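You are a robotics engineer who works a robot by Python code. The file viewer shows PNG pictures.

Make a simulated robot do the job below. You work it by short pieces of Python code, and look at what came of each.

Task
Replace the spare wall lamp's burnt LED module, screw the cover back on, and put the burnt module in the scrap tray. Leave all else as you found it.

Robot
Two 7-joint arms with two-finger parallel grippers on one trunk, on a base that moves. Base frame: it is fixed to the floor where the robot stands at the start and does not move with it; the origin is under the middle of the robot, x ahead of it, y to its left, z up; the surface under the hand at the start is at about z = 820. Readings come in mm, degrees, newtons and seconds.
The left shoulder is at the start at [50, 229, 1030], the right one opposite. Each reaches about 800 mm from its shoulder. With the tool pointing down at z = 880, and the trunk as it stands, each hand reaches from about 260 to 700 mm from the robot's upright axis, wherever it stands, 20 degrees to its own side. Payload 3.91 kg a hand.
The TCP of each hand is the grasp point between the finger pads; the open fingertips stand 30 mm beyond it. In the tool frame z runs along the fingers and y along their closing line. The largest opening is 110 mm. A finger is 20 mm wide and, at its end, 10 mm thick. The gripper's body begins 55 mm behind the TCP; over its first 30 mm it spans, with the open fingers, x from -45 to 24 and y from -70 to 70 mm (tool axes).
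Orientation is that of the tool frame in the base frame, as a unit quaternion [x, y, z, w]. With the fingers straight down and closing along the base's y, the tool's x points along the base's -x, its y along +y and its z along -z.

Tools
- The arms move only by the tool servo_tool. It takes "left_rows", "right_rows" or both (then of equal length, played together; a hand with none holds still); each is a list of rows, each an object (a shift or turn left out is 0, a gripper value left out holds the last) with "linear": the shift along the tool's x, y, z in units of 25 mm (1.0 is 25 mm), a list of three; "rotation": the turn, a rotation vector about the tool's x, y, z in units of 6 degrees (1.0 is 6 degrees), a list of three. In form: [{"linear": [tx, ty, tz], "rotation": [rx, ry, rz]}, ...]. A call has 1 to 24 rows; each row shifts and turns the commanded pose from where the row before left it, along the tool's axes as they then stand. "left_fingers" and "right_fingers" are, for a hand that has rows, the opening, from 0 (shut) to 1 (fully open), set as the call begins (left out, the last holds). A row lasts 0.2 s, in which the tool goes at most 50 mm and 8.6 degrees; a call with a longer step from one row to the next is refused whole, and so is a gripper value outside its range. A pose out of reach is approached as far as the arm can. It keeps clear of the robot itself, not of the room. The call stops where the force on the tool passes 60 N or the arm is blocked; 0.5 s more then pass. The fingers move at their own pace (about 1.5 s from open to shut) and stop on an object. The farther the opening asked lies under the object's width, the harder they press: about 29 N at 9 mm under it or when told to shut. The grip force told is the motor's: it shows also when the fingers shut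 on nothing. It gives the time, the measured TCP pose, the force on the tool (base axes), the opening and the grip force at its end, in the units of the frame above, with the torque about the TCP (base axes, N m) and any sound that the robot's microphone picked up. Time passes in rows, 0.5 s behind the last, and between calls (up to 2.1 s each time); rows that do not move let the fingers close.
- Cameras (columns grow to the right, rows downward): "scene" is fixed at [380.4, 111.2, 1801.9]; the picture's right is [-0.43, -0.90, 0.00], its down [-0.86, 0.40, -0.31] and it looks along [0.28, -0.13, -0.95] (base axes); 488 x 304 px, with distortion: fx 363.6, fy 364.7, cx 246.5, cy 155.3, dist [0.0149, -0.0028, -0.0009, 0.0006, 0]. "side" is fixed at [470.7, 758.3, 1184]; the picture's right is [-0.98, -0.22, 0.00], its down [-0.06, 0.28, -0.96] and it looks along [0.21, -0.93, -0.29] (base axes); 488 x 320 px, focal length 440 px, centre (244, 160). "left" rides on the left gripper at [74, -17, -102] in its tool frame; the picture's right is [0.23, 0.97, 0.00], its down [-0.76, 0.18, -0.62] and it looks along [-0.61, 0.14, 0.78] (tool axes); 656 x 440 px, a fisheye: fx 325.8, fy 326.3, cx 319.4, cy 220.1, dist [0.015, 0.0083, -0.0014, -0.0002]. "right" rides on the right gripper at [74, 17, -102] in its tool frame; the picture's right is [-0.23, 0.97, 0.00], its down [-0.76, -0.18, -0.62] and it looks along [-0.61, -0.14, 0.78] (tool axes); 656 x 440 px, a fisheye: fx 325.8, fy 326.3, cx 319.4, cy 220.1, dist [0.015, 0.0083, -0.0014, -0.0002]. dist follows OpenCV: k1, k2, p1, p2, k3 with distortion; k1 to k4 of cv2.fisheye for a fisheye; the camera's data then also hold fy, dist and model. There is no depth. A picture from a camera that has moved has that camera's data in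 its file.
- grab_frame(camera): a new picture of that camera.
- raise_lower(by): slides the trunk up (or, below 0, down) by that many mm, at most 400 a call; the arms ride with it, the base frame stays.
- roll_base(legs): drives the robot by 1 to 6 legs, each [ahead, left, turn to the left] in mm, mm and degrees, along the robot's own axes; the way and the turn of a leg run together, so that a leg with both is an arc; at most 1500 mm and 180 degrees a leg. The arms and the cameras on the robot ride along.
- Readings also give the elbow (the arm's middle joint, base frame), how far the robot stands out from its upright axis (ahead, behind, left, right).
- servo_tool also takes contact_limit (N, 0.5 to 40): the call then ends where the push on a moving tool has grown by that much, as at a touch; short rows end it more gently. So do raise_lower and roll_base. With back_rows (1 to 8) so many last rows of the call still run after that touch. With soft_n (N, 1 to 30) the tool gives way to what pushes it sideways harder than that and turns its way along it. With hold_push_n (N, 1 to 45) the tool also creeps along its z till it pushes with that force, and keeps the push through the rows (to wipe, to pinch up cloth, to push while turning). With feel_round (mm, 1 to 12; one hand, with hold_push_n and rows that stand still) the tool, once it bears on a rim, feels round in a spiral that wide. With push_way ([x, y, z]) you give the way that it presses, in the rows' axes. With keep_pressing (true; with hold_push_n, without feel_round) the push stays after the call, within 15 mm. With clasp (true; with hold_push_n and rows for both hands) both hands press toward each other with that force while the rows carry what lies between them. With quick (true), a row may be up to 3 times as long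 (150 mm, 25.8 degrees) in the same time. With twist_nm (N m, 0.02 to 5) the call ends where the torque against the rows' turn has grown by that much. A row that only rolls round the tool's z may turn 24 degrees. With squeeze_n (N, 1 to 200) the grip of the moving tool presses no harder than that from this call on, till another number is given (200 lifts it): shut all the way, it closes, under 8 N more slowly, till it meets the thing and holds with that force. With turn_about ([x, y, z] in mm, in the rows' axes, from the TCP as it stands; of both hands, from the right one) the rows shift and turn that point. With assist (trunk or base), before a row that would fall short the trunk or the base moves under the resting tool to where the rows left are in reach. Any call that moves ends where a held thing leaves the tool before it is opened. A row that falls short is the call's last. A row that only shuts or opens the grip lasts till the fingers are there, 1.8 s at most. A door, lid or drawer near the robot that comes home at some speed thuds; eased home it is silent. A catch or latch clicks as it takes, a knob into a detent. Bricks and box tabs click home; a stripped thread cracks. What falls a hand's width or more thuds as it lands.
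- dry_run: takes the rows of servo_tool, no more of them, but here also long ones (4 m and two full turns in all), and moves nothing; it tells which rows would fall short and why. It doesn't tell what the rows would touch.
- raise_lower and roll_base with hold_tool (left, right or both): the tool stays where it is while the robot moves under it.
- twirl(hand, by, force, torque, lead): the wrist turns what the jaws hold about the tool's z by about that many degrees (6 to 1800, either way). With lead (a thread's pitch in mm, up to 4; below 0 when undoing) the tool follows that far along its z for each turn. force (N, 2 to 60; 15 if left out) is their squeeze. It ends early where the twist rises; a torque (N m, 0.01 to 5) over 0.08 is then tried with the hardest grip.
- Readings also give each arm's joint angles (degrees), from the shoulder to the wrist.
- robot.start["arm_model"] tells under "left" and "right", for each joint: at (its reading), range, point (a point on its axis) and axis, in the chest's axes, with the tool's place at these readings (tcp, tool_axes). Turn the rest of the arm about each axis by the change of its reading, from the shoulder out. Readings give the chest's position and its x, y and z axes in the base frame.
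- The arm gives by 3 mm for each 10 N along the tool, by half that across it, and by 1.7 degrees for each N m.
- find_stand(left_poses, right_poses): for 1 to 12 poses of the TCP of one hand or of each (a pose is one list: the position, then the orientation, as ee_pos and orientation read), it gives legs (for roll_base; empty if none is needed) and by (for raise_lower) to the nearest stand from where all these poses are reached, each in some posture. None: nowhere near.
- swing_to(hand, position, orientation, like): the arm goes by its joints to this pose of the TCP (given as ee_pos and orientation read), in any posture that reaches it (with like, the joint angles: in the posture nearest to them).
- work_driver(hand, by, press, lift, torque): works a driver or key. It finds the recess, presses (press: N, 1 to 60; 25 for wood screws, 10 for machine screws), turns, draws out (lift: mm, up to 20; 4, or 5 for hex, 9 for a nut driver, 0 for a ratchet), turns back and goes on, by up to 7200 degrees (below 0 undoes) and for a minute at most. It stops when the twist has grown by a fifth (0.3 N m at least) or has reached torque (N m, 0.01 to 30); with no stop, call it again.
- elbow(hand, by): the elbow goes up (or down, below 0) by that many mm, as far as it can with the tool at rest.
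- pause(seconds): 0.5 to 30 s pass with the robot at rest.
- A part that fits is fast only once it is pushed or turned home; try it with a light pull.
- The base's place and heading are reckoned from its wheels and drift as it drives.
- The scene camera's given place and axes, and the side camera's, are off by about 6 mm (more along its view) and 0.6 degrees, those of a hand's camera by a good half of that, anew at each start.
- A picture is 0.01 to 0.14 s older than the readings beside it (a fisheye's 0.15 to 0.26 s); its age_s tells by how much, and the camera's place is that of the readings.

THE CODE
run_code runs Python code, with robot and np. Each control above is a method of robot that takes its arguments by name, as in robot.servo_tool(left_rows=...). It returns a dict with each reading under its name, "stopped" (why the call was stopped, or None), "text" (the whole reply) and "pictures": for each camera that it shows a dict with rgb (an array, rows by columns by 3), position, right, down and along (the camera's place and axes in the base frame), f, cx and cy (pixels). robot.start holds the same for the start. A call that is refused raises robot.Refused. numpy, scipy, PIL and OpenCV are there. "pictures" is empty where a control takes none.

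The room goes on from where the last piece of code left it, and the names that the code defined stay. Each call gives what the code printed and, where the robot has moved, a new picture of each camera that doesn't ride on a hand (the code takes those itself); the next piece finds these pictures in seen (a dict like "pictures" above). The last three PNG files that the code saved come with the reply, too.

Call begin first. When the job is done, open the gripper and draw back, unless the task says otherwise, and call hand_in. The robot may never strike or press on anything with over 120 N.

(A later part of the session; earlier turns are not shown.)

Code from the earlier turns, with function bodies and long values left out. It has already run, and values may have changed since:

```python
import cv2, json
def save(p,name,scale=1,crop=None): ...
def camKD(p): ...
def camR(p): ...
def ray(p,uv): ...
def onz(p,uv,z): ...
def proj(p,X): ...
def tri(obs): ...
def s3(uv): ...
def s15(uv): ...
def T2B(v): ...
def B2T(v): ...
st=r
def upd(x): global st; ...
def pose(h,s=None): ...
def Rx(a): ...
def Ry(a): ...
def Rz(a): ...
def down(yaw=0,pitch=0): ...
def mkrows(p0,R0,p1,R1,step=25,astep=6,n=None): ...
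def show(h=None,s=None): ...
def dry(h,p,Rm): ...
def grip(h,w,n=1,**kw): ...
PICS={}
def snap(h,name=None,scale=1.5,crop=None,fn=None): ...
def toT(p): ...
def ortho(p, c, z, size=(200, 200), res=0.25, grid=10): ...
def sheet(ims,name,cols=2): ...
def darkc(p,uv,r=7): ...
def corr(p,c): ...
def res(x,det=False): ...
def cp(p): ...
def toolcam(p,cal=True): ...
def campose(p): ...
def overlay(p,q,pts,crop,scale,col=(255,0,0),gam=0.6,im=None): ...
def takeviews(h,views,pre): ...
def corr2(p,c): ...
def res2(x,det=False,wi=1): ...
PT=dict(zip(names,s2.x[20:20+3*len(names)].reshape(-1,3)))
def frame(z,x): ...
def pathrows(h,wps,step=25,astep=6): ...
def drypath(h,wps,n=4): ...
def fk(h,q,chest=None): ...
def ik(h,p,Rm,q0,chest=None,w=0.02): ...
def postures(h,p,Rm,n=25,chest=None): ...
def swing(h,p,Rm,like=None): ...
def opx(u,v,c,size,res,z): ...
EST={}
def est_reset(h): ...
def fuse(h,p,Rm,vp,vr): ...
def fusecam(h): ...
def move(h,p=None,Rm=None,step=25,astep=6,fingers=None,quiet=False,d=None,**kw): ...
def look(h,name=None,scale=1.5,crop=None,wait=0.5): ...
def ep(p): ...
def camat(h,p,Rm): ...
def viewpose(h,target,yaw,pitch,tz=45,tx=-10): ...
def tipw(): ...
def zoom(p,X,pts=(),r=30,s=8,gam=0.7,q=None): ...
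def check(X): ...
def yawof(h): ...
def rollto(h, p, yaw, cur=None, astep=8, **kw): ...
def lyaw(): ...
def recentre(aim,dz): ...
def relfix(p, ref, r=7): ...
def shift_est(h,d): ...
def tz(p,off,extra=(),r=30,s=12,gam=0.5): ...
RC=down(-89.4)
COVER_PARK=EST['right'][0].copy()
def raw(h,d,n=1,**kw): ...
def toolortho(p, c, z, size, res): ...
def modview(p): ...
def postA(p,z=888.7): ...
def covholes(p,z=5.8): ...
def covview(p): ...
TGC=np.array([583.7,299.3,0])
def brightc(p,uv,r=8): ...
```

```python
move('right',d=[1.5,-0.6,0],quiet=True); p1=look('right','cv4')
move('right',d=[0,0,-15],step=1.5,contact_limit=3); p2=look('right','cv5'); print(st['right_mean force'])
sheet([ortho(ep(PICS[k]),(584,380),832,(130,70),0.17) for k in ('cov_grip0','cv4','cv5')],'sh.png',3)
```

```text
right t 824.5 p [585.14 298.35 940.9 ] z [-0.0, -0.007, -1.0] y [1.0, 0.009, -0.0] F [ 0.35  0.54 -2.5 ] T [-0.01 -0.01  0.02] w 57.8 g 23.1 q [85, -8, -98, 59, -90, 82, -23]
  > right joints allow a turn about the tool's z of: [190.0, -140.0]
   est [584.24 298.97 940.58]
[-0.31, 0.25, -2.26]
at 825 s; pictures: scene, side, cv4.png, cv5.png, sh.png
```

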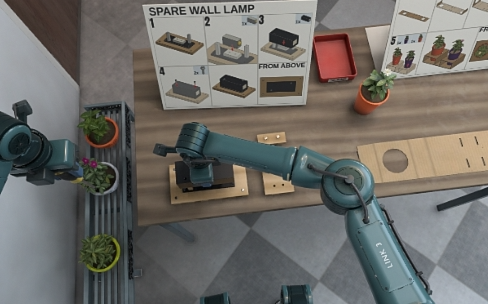

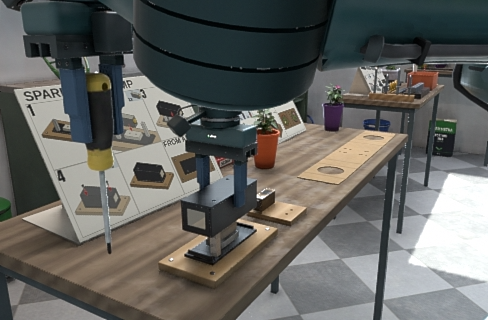

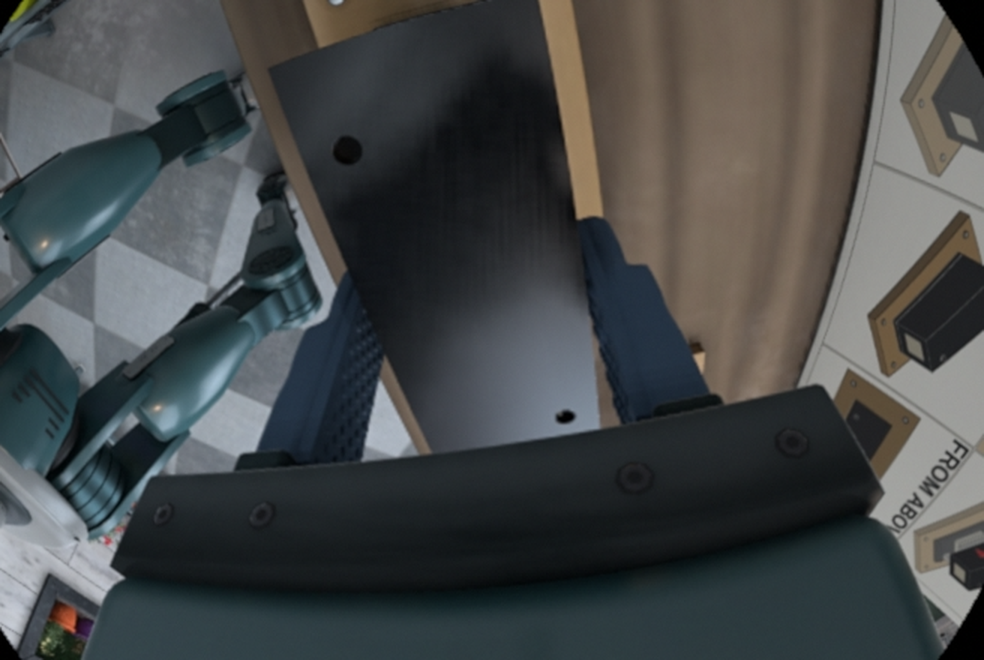

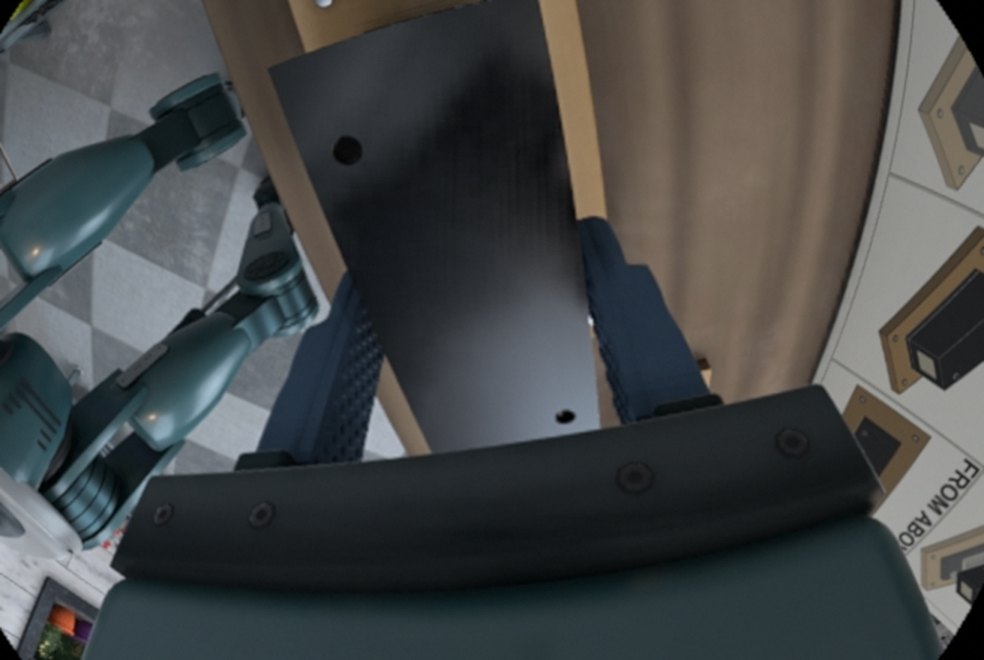

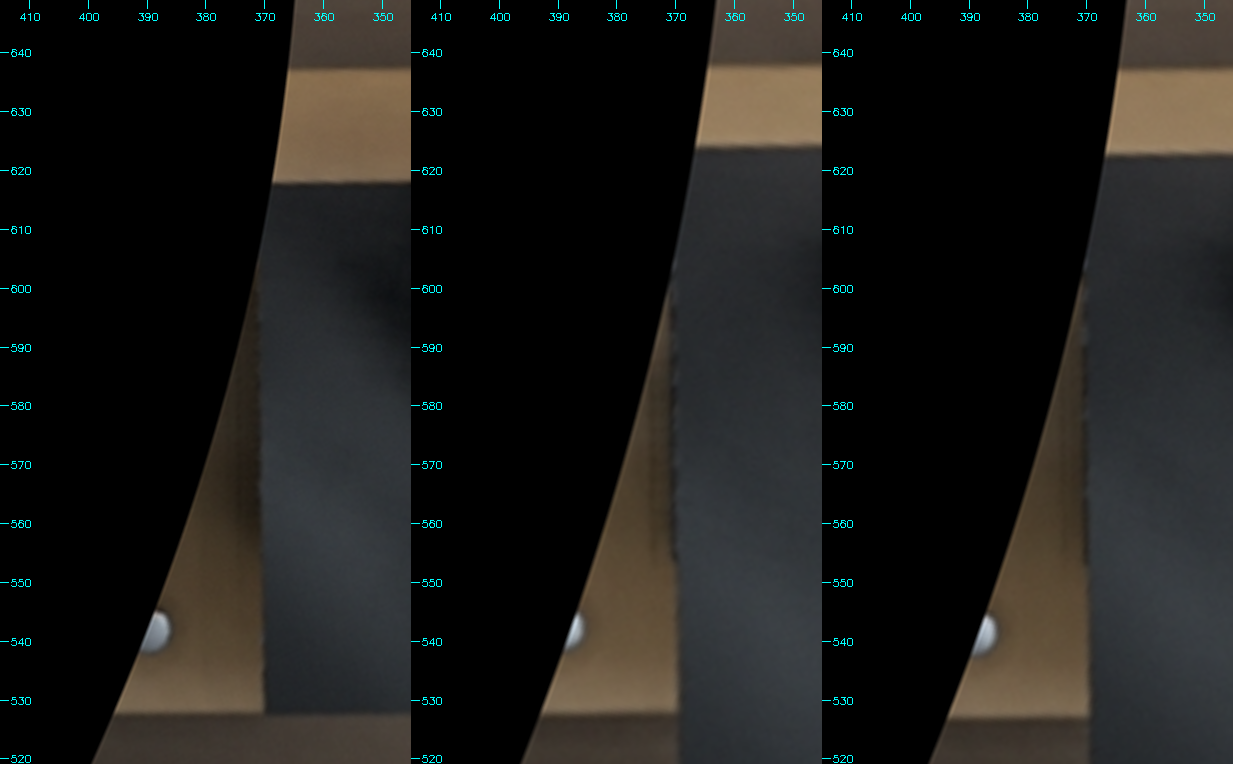

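```python
move('right',[583.8,299.1,920],RC,step=3,contact_limit=3,quiet=True); look('right')
move('right',[583.8,299.1,906],RC,step=2,contact_limit=3); p1=look('right','cv6'); print(st['right_mean force'],EST['right'][0])
sheet([ortho(ep(PICS[k]),(584,380),832,(130,70),0.17) for k in ('cov_grip0','cv6')],'sh.png',3)
for k in ('cov_grip0','cv6'):
    p=PICS[k]; q=ep(p); print(onz(q,brightc(p,proj(q,PT['wNL']),9),834.5))
```

```text
right t 829.0 p [582.61 298.67 907.3 ] z [-0.002, 0.001, -1.0] y [1.0, 0.017, -0.002] F [-0.25  0.44 -3.2 ] T [-0.01 -0.03  0.04] w 57.8 g 23.0 q [82, -9, -100, 57, -92, 78, -24]
  > right joints allow a turn about the tool's z of: [190.0, -140.0]
   est [583.69 299.06 906.12]
[-0.32, 0.1, -2.46] [583.82 298.98 905.97]
[542.98 387.92 834.5 ]
[542.56 387.67 834.5 ]
at 830 s; pictures: scene, side, cv6.png, sh.png
```

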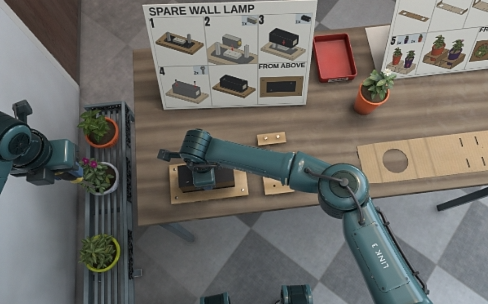

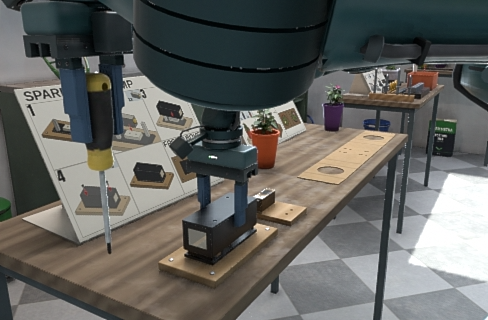

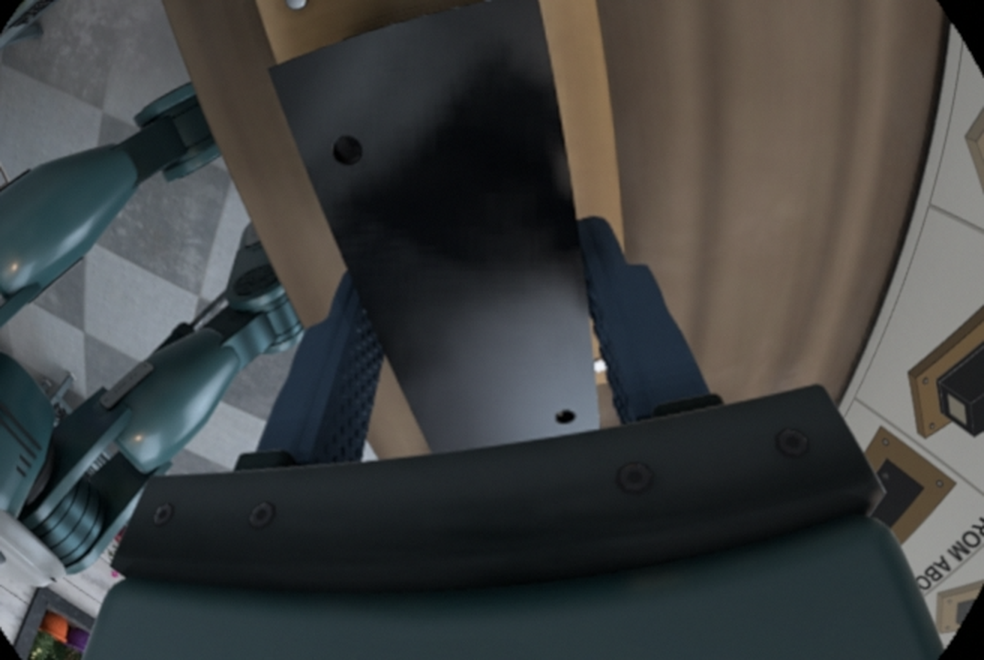

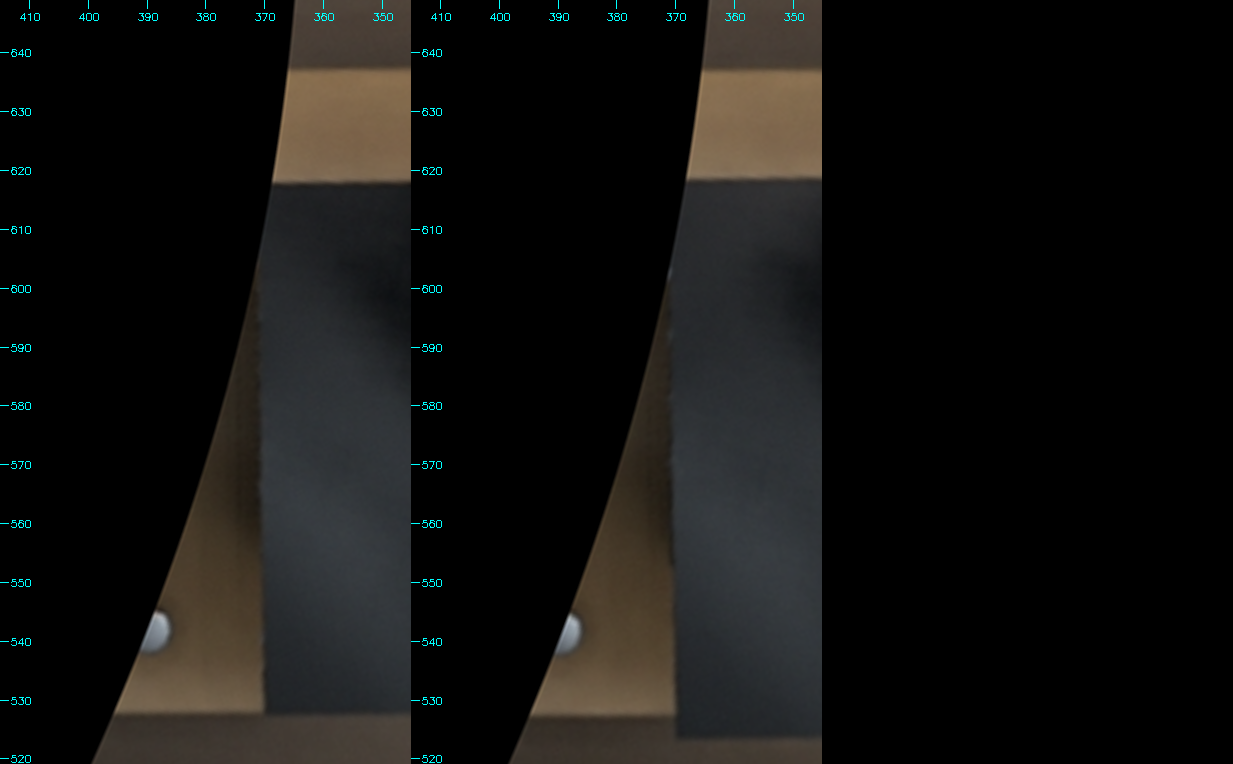

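```python
for i in range(16):
    F=raw('right',[-0.2*(i==0),0,-1.0],2)
    if F[2]>4 or np.hypot(F[0],F[1])>5 or st['stopped']: break
p=snap('right','cv7'); print(campose(p)[0])
for k in ('cov_grip0','cv7'):
    p=PICS[k]; print(brightc(p,s15((288,4)),9),brightc(p,s15((602,378)),6))
```

```text
cmd [583.62 298.98 904.97] meas [583.56 298.04 905.9 ] F [ 0.44  0.26 -2.84] T [0.   0.02 0.02] w 57.8 []
cmd [583.62 298.98 903.97] meas [583.72 297.88 905.9 ] F [ 0.12  0.5  -2.61] T [-0.01  0.02 -0.02] w 57.8 []
cmd [583.62 298.98 902.97] meas [582.39 298.07 903.9 ] F [ 0.11 -0.53 -2.07] T [-0.03  0.02 -0.02] w 57.8 []
cmd [583.62 298.98 901.97] meas [582.45 298.51 903.5 ] F [-0.34 -0.04 -2.32] T [-0.   -0.02  0.01] w 57.8 []
cmd [583.62 298.98 900.97] meas [582.45 297.56 902.9 ] F [ 0.45  0.45 -1.86] T [ 0.03 -0.   -0.02] w 57.8 []
cmd [583.62 298.98 899.97] meas [583.34 298.07 902.3 ] F [ 0.45  0.27 -2.51] T [ 0.03 -0.03 -0.05] w 57.8 []
cmd [583.62 298.98 898.97] meas [582.83 299.27 900.3 ] F [-0.14 -0.03 -2.16] T [ 0.02  0.01 -0.01] w 57.8 []
cmd [583.62 298.98 897.97] meas [582.42 298.29 899.4 ] F [-0.06 -0.2  -2.07] T [-0.03  0.03 -0.01] w 57.8 []
cmd [583.62 298.98 896.97] meas [583.46 298.32 898.3 ] F [-0.06 -0.02 -1.16] T [-0.04 -0.03 -0.01] w 57.8 []
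cmd [583.62 298.98 895.97] meas [583.34 297.75 898.3 ] F [0.53 1.65 2.92] T [-0.01  0.01  0.03] w 57.8 []
cmd [583.62 298.98 894.97] meas [583.34 297.75 898.3 ] F [0.19 0.38 3.11] T [ 0.05 -0.02  0.01] w 57.8 []
cmd [583.62 298.98 893.97] meas [583.34 297.75 898.3 ] F [-0.7  -0.28  6.32] T [-0.07  0.02  0.03] w 57.8 []
[583.18 298.33 897.68]
[192.82   2.77] [401.04 251.56]
[194.36   2.09] [400.91 251.79]
at 840 s; pictures: scene, side, cv7.png
```

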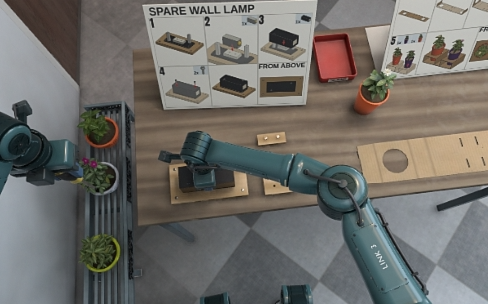

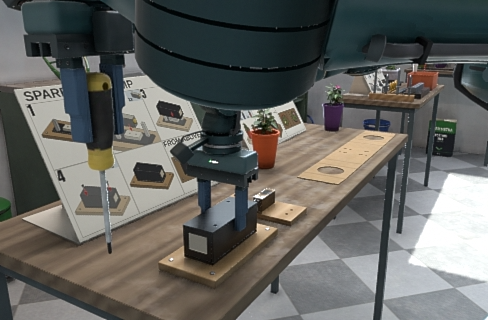

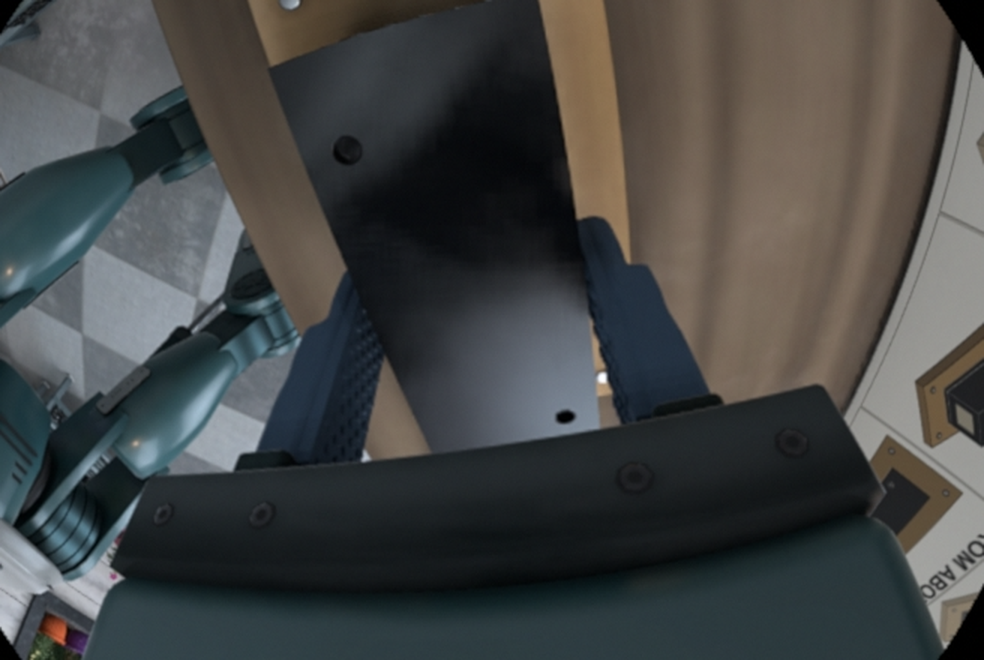

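```python
F=raw('right',[0,0,2.0],2)
grip('right',76,n=4); est_reset('right')
move('right',d=[0,0,45],step=8,quiet=True)
move('right',[584,300,950],down(-45),quiet=True,astep=8)
ims=[]
move('right',[602.7+55,252.1-17,940],down(0),quiet=True,astep=8); p=look('right','hB'); ims.append(zoom(p,[602.5,252.1,891.5],[[602.5,252.1,891.5]],r=25,s=14,gam=0.45))
move('right',[565.6+55,347.3-17,940],down(0),quiet=True); p=look('right','hA'); ims.append(zoom(p,[565.6,347.3,891.5],[[565.6,347.3,891.5]],r=25,s=14,gam=0.45))
move('right',[590,290,990],down(0),quiet=True); p=look('right','c2')
sheet(ims,'sh.png'); sheet([ortho(ep(PICS[k]),(585,300),891.5,(100,180),0.2) for k in ('c0','c2')],'sh2.png',1)
```

```text
cmd [583.62 298.98 895.97] meas [583.34 297.75 898.3 ] F [-0.34 -0.15  2.77] T [-0.    0.01  0.04] w 57.8 []
right t 842.8 p [583.05 298.29 899.6 ] z [0.001, 0.002, -1.0] y [1.0, 0.017, 0.001] F [-0.19 -0.38  0.2 ] T [-0.02 -0.04 -0.02] w 75.8 g 0.1 q [81, -9, -100, 56, -92, 78, -25]
  > left_mean force: [-0.05, -0.01, -0.85]
  > right_mean force: [0.14, 0.11, -0.52]
  > right joints allow a turn about the tool's z of: [200.0, -140.0]
at 851 s; pictures: scene, side, c2.png, sh.png, sh2.png
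```

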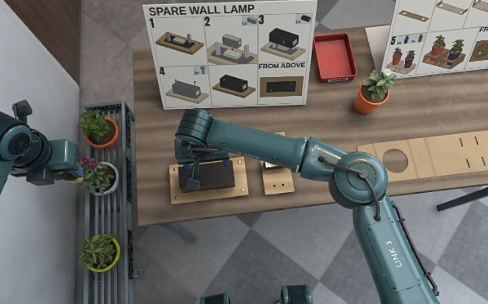

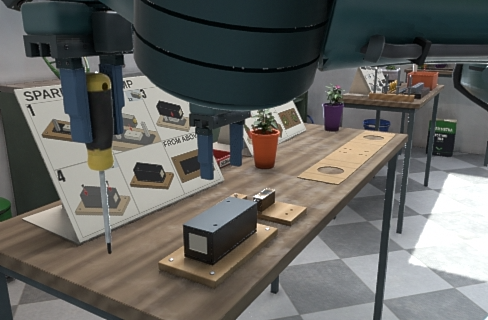

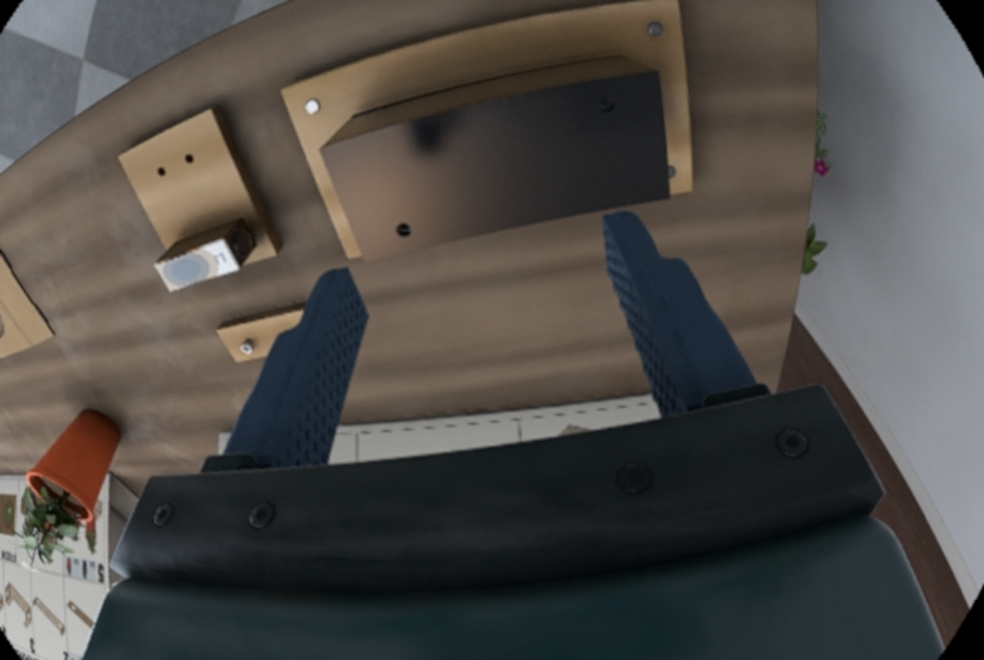

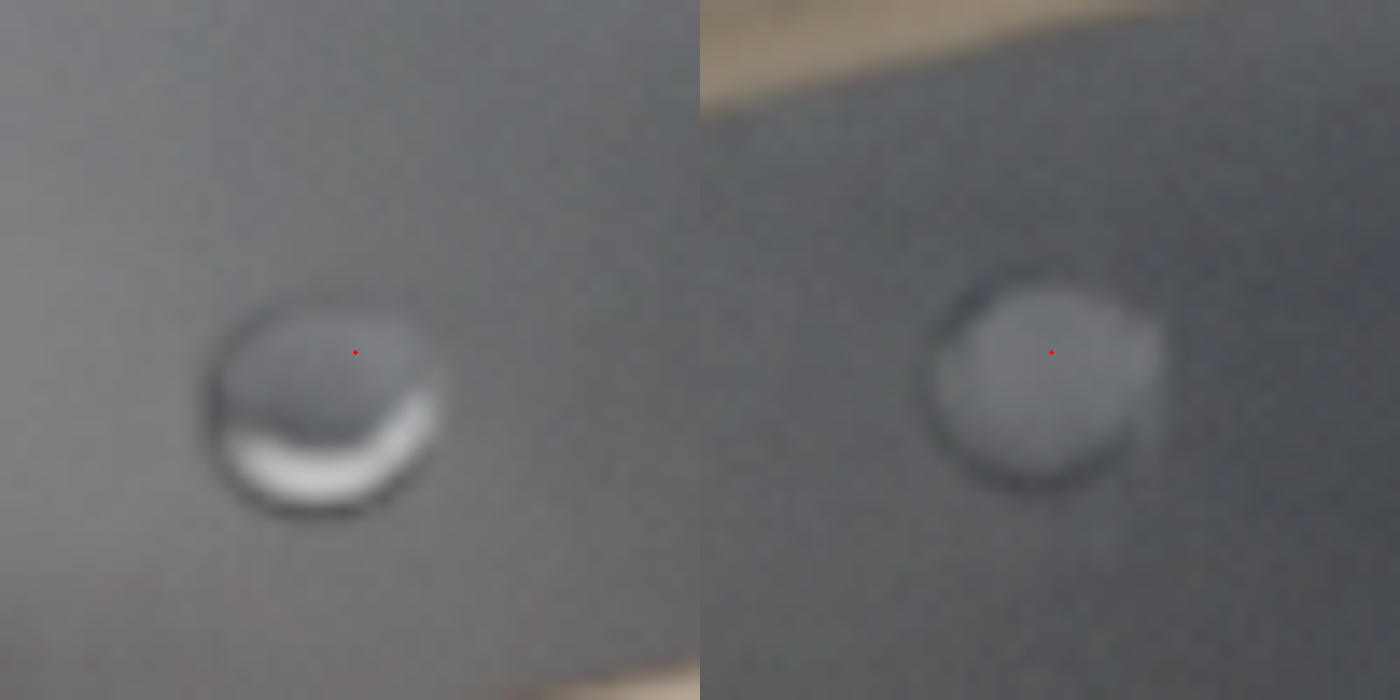

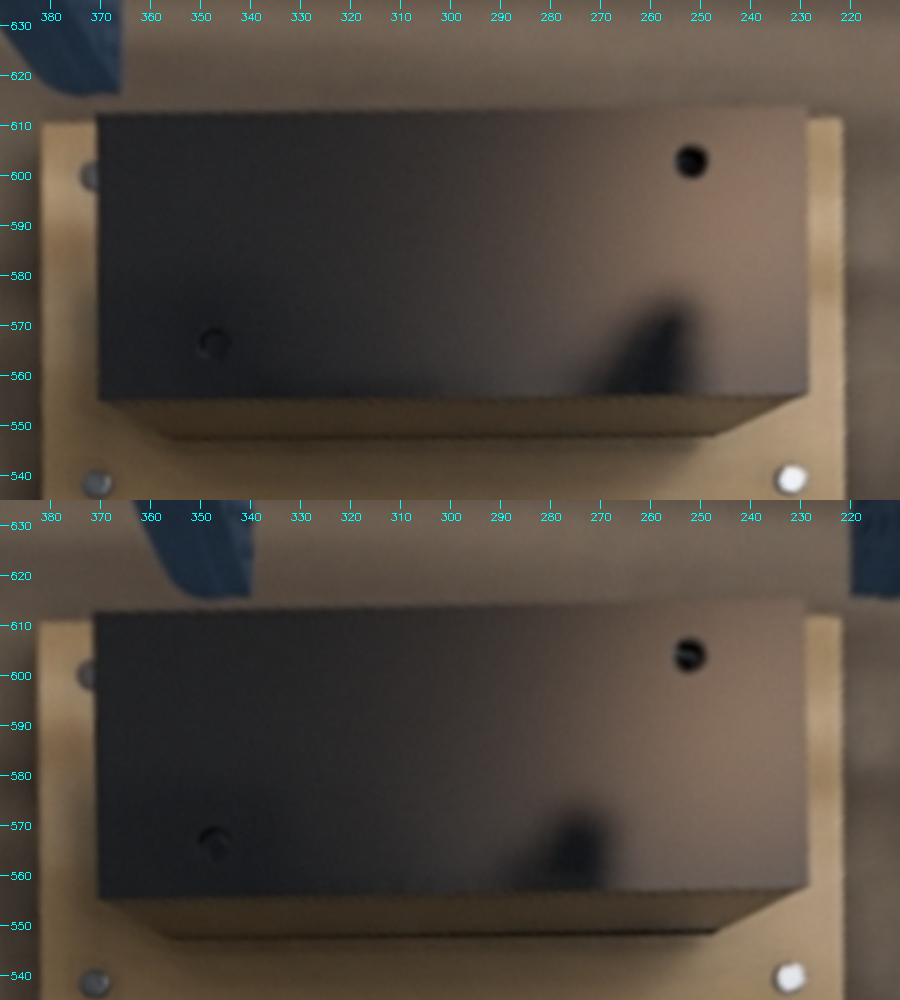

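```python
move('right',[680,130,950],down(0),quiet=True,fingers=20/110)
move('right',[685.6,128.3,890],down(0),step=10,quiet=True); look('right')
move('right',[685.6,128.3,872],down(0),step=5,quiet=True); look('right')
move('right',[685.6,128.3,861.6],down(0),step=1.5,quiet=True,contact_limit=3); p=look('right','pk1'); print(EST['right'][0])
def tzt(p,pts,r=30,s=12,gam=0.55):
    return zoom(p,pts[0],pts,r=r,s=s,gam=gam,q=toolcam(p))
sheet([tzt(p,[[0,0,25.5],[0,0,29.2]]),tzt(PICS['sb_held'],[[0,0,25.5],[0,0,29.2]])],'sh.png')
```

```text
[685.61 128.27 861.49]
at 860 s; pictures: scene, side, pk1.png, sh.png
```

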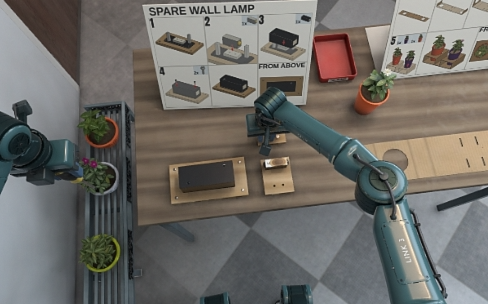

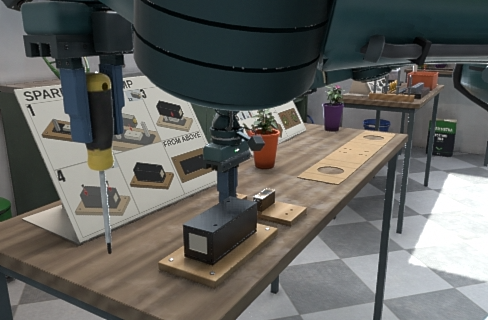

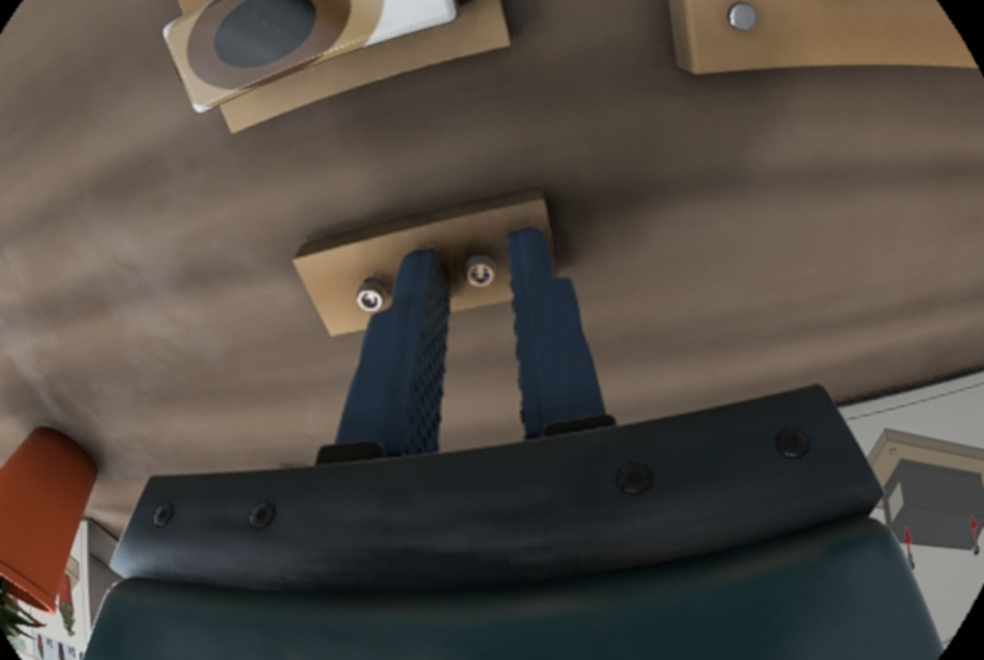

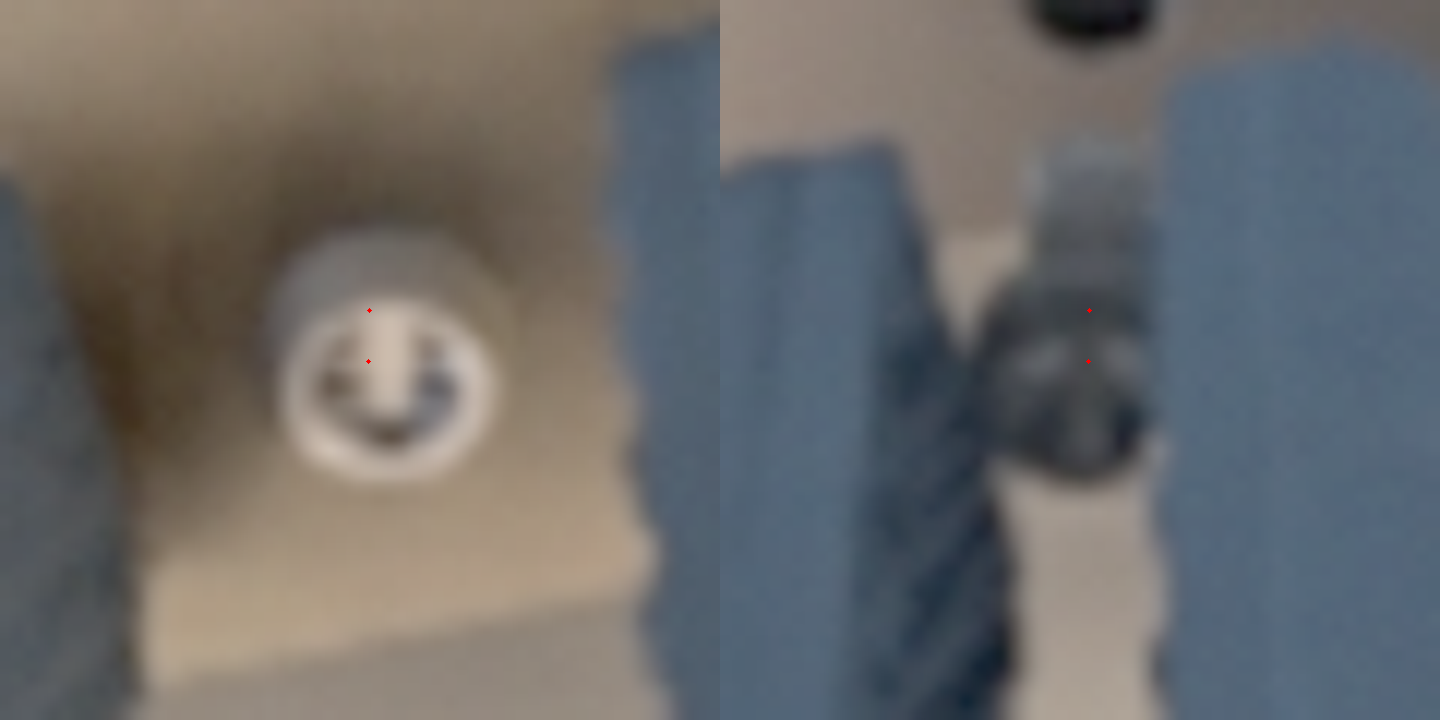

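```python
move('right',d=[0.6,0.7,0],quiet=True); p0=look('right')
grip('right',0,n=5,squeeze_n=18); p1=look('right'); print(st['right_mean force'])
move('right',d=[0,0,14],step=1.5,quiet=True,contact_limit=6); p2=look('right','pk2'); show('right')
P3=[[0,0,25.5],[0,0,29.2],[0,0,41.2]]
sheet([tzt(x,P3) for x in (p0,p1,p2,PICS['sb1'])],'sh.png')
```

```text
right t 862.8 p [686.36 129.05 863.  ] z [-0.002, -0.0, -1.0] y [0.004, 1.0, -0.0] F [-0.38  0.19 -0.3 ] T [ 0.03 -0.01 -0.01] w 8.2 g 19.0 q [78, 6, -98, 44, -92, 74, -140]
  > left_mean force: [-0.07, 0.08, -0.92]
  > right_mean force: [-0.2, 0.15, -0.08]
  > right joints allow a turn about the tool's z of: [310.0, -30.0]
[-0.03, 0.05, 0.03]
right t 866.1 p [685.6  127.84 877.5 ] z [-0.002, -0.0, -1.0] y [0.006, 1.0, -0.0] F [ 0.7  -0.51  0.5 ] T [-0.01  0.01  0.01] w 8.2 g 18.1 q [79, 7, -98, 46, -92, 76, -139]
  > left_mean force: [0.2, 0.28, -0.88]
  > right_mean force: [-0.13, -0.16, -0.17]
at 866 s; pictures: scene, side, pk2.png, sh.png
```

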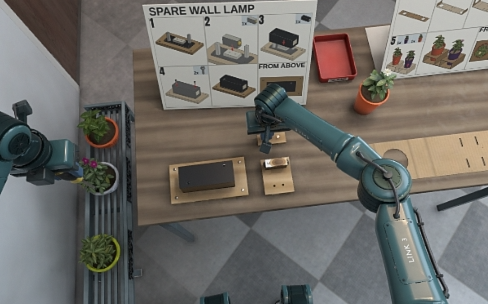

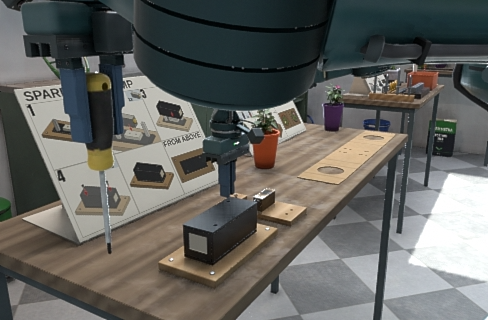

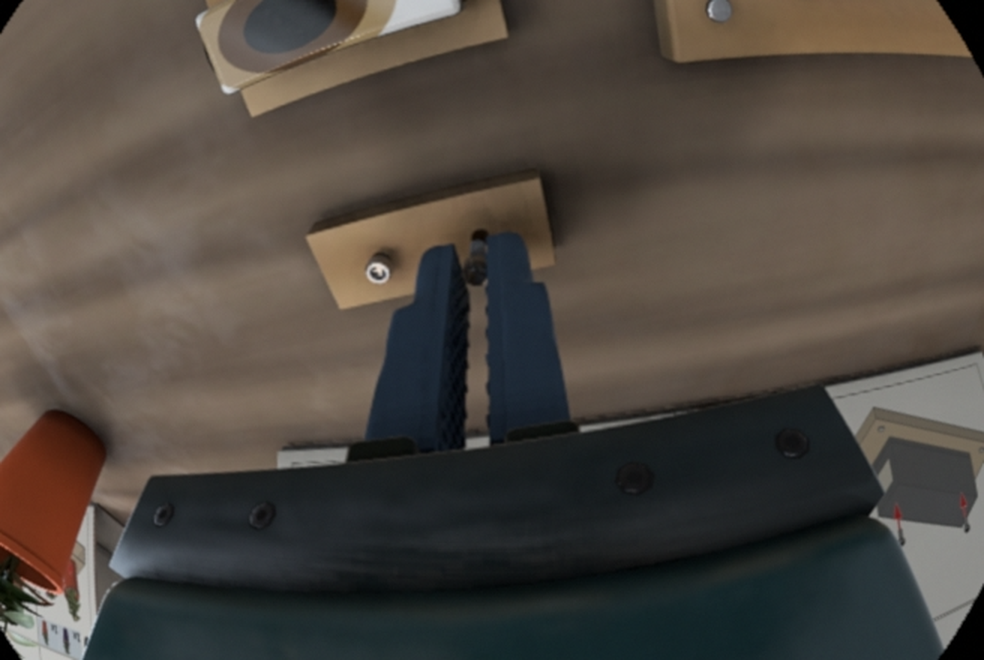

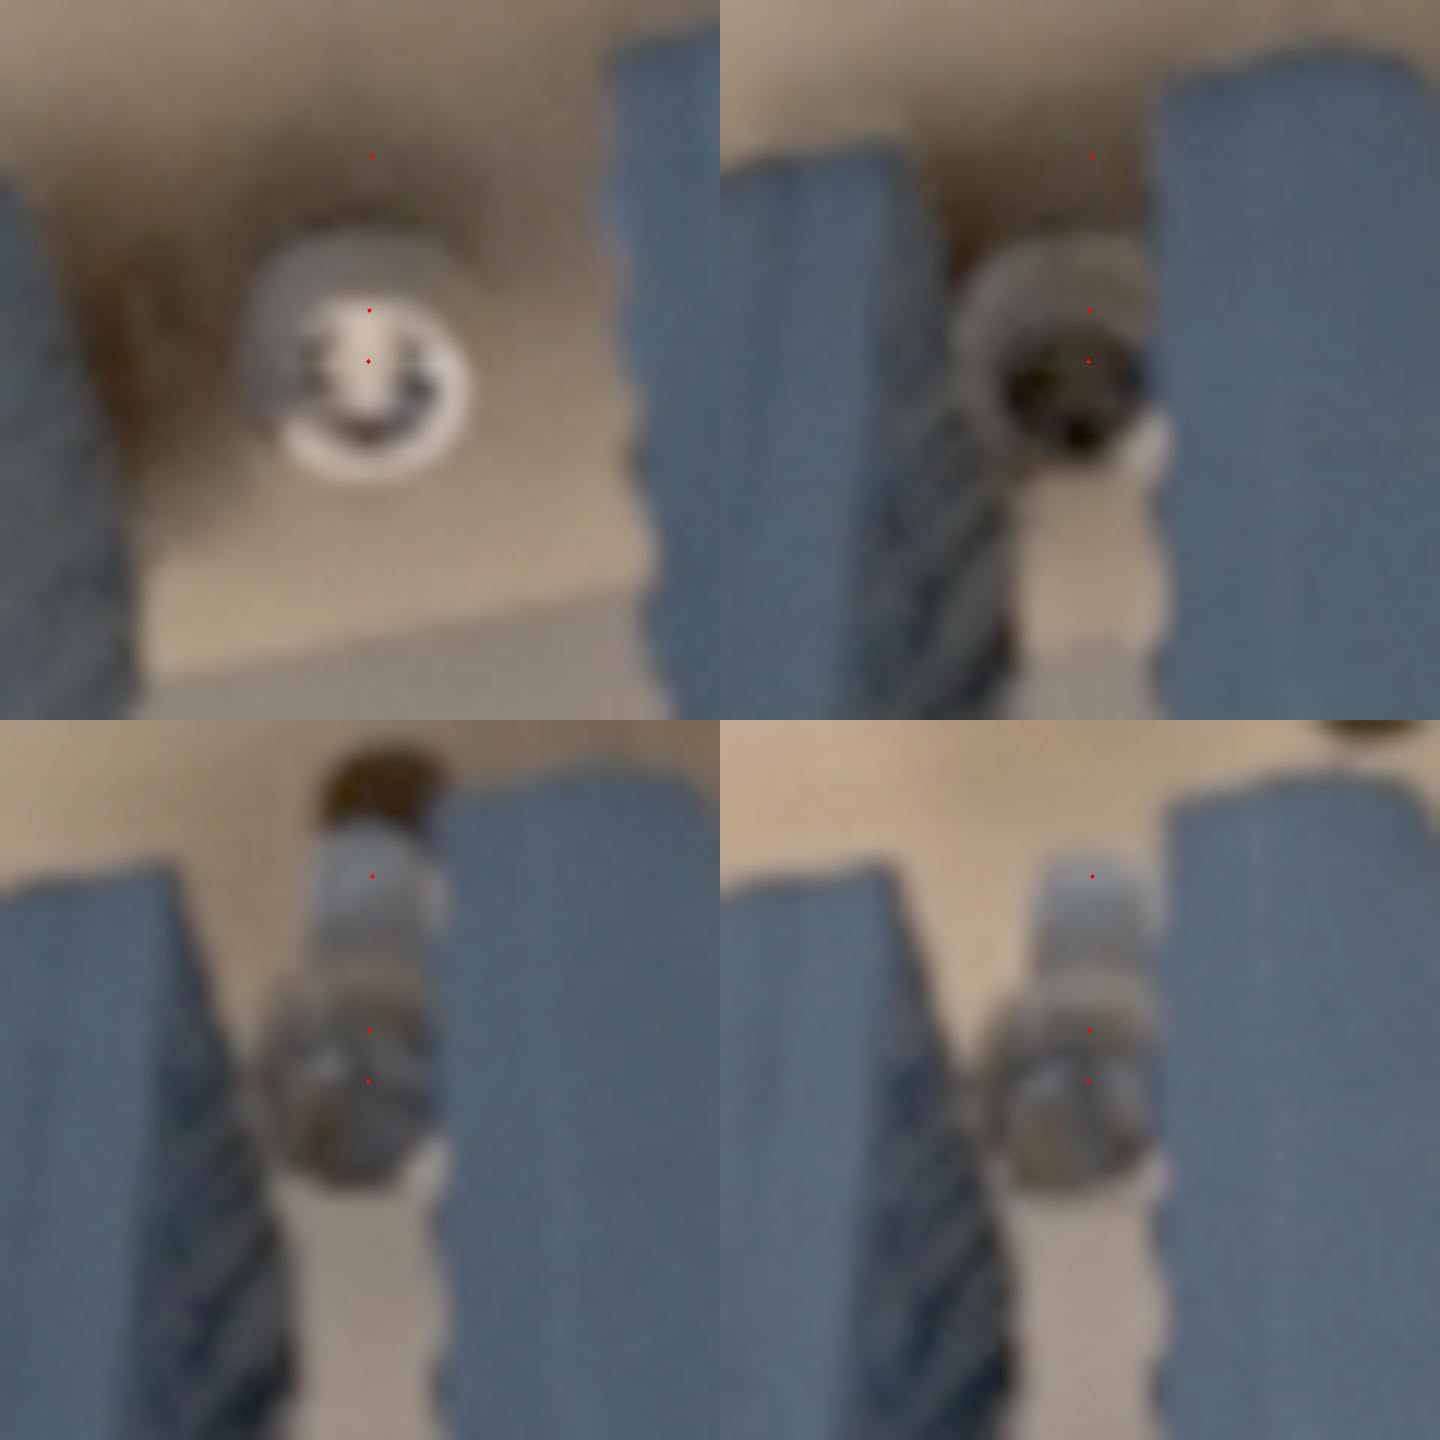

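```python
move('right',d=[0,0,80],step=15,quiet=True)
move('right',[602.8,252.2,955],down(0),step=15,quiet=True); look('right')
move('right',[602.8,252.2,945],down(0),step=4,quiet=True); p0=look('right','iB0')
move('right',[602.8,252.2,935.5],down(0),step=2,quiet=True,contact_limit=2.5); p1=look('right','iB1'); print(EST['right'][0])
def hv(p,H,tipz=41):
    t=p['est'][0]+p['est'][1]@np.array([0,0,tipz]); below=np.r_[t[:2],891.5]
    circ=[below+3.25*np.array([np.cos(a),np.sin(a),0]) for a in np.linspace(0,2*np.pi,16,endpoint=False)]
    return zoom(p,t,[t]+circ,r=25,s=14,gam=0.45)
sheet([hv(p0,PT['sB']),hv(p1,PT['sB'])],'sh.png')
```

```text
[602.73 252.97 935.49]
at 874 s; pictures: scene, side, iB0.png, iB1.png, sh.png
```

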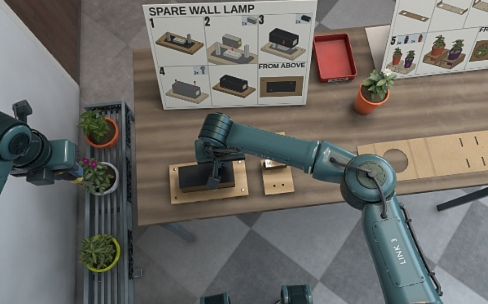

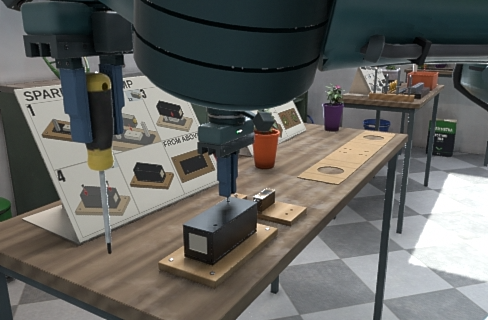

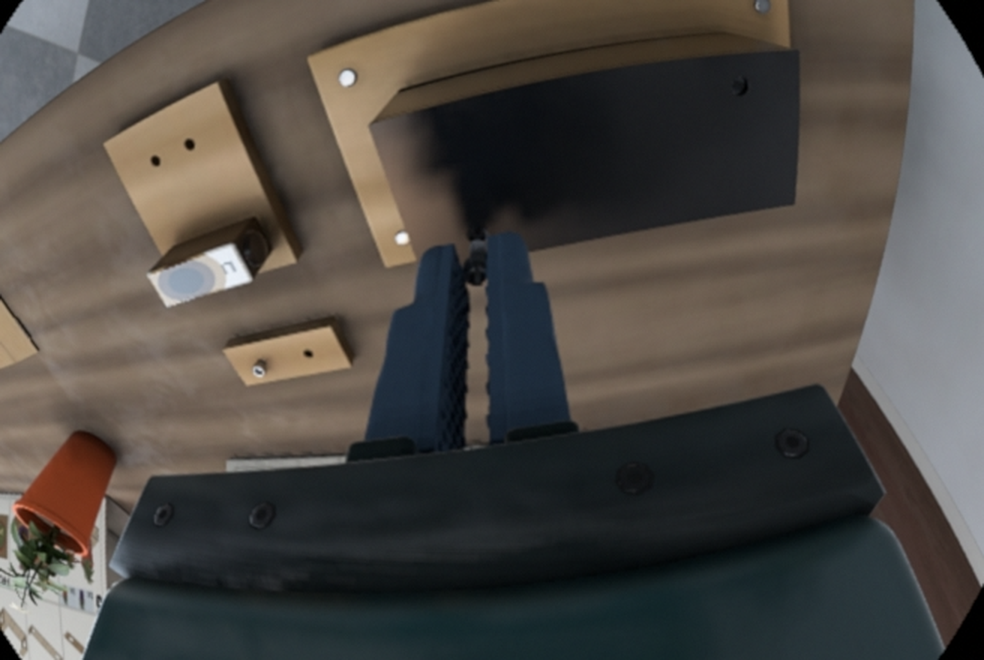

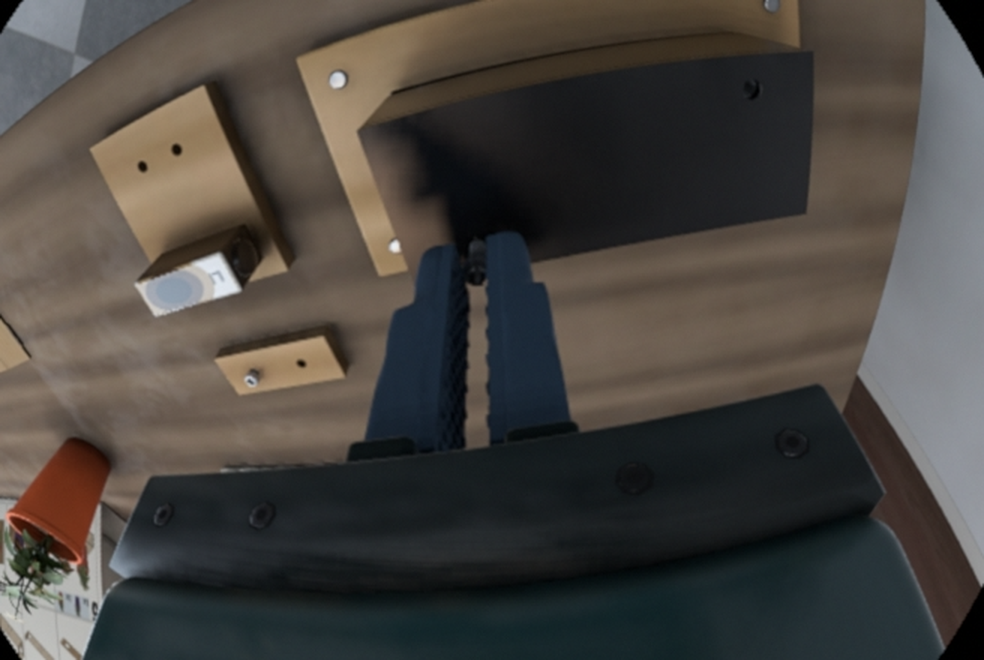

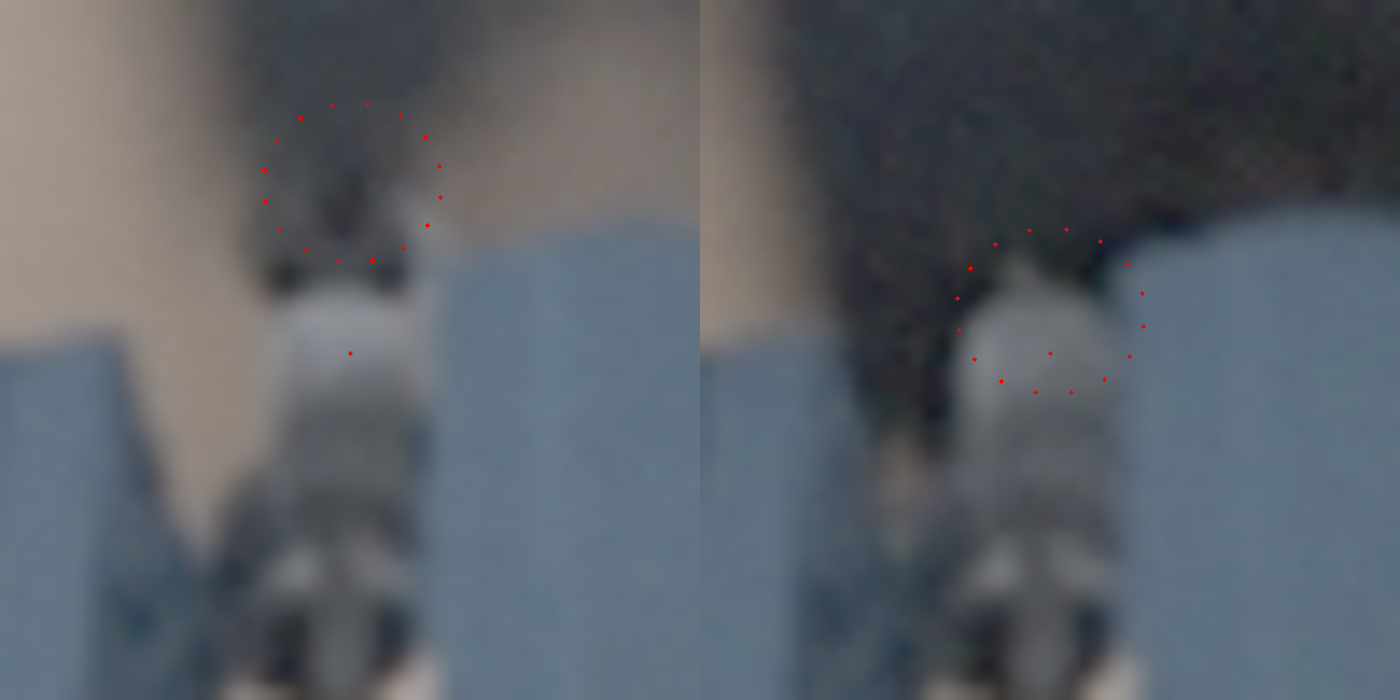

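```python
def marks(p,q=None):
    q=q or ep(p); out={}
    for n,f,r in (('b1',darkc,6),('wNR',brightc,9),('wFR',brightc,7),('wNL',brightc,7)):
        uv=proj(q,PT[n])
        if 5<uv[0]<650 and 3<uv[1]<280: out[n]=np.round(onz(q,f(p,uv,r),PT[n][2])-PT[n],2)[:2].tolist()
    return out
for k in ('sb_held','s1','iB0','iB1','c0','c2'): print(k,PICS[k]['est'][0],marks(PICS[k]))
def og(p,c,z,size,res,g=0.5): return ((ortho(ep(p),c,z,size,res)/255.)**g*255).astype(np.uint8)
sheet([og(PICS[k],(585,300),891.5,(80,170),0.14) for k in ('sb_held','iB0')],'sh.png',1)
```

```text
sb_held [602.36 252.42 949.7 ] {'b1': [0.38, -0.47], 'wNR': [0.46, -0.1], 'wFR': [0.61, -0.46]}
s1 [602.9  252.39 939.41] {'b1': [-0.05, -1.32], 'wNR': [-0.37, -0.87], 'wFR': [0.08, -1.17]}
iB0 [601.66 252.19 945.54] {'b1': [1.12, -1.21], 'wNR': [0.75, -1.28], 'wFR': [0.98, -1.51]}
iB1 [602.73 252.97 935.49] {'b1': [0.85, -1.48], 'wNR': [0.61, -1.56], 'wFR': [0.68, -2.35]}
c0 [590.75 290.38 989.16] {'b1': [4.82, 3.1], 'wNR': [-0.02, -0.67], 'wFR': [0.86, -9.19], 'wNL': [-2.56, -1.95]}
c2 [589.41 290.   989.91] {'b1': [5.45, -1.31], 'wNR': [0.78, -0.09], 'wFR': [-0.22, -8.59], 'wNL': [-6.32, 0.98]}
at 874 s; pictures: sh.png
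```

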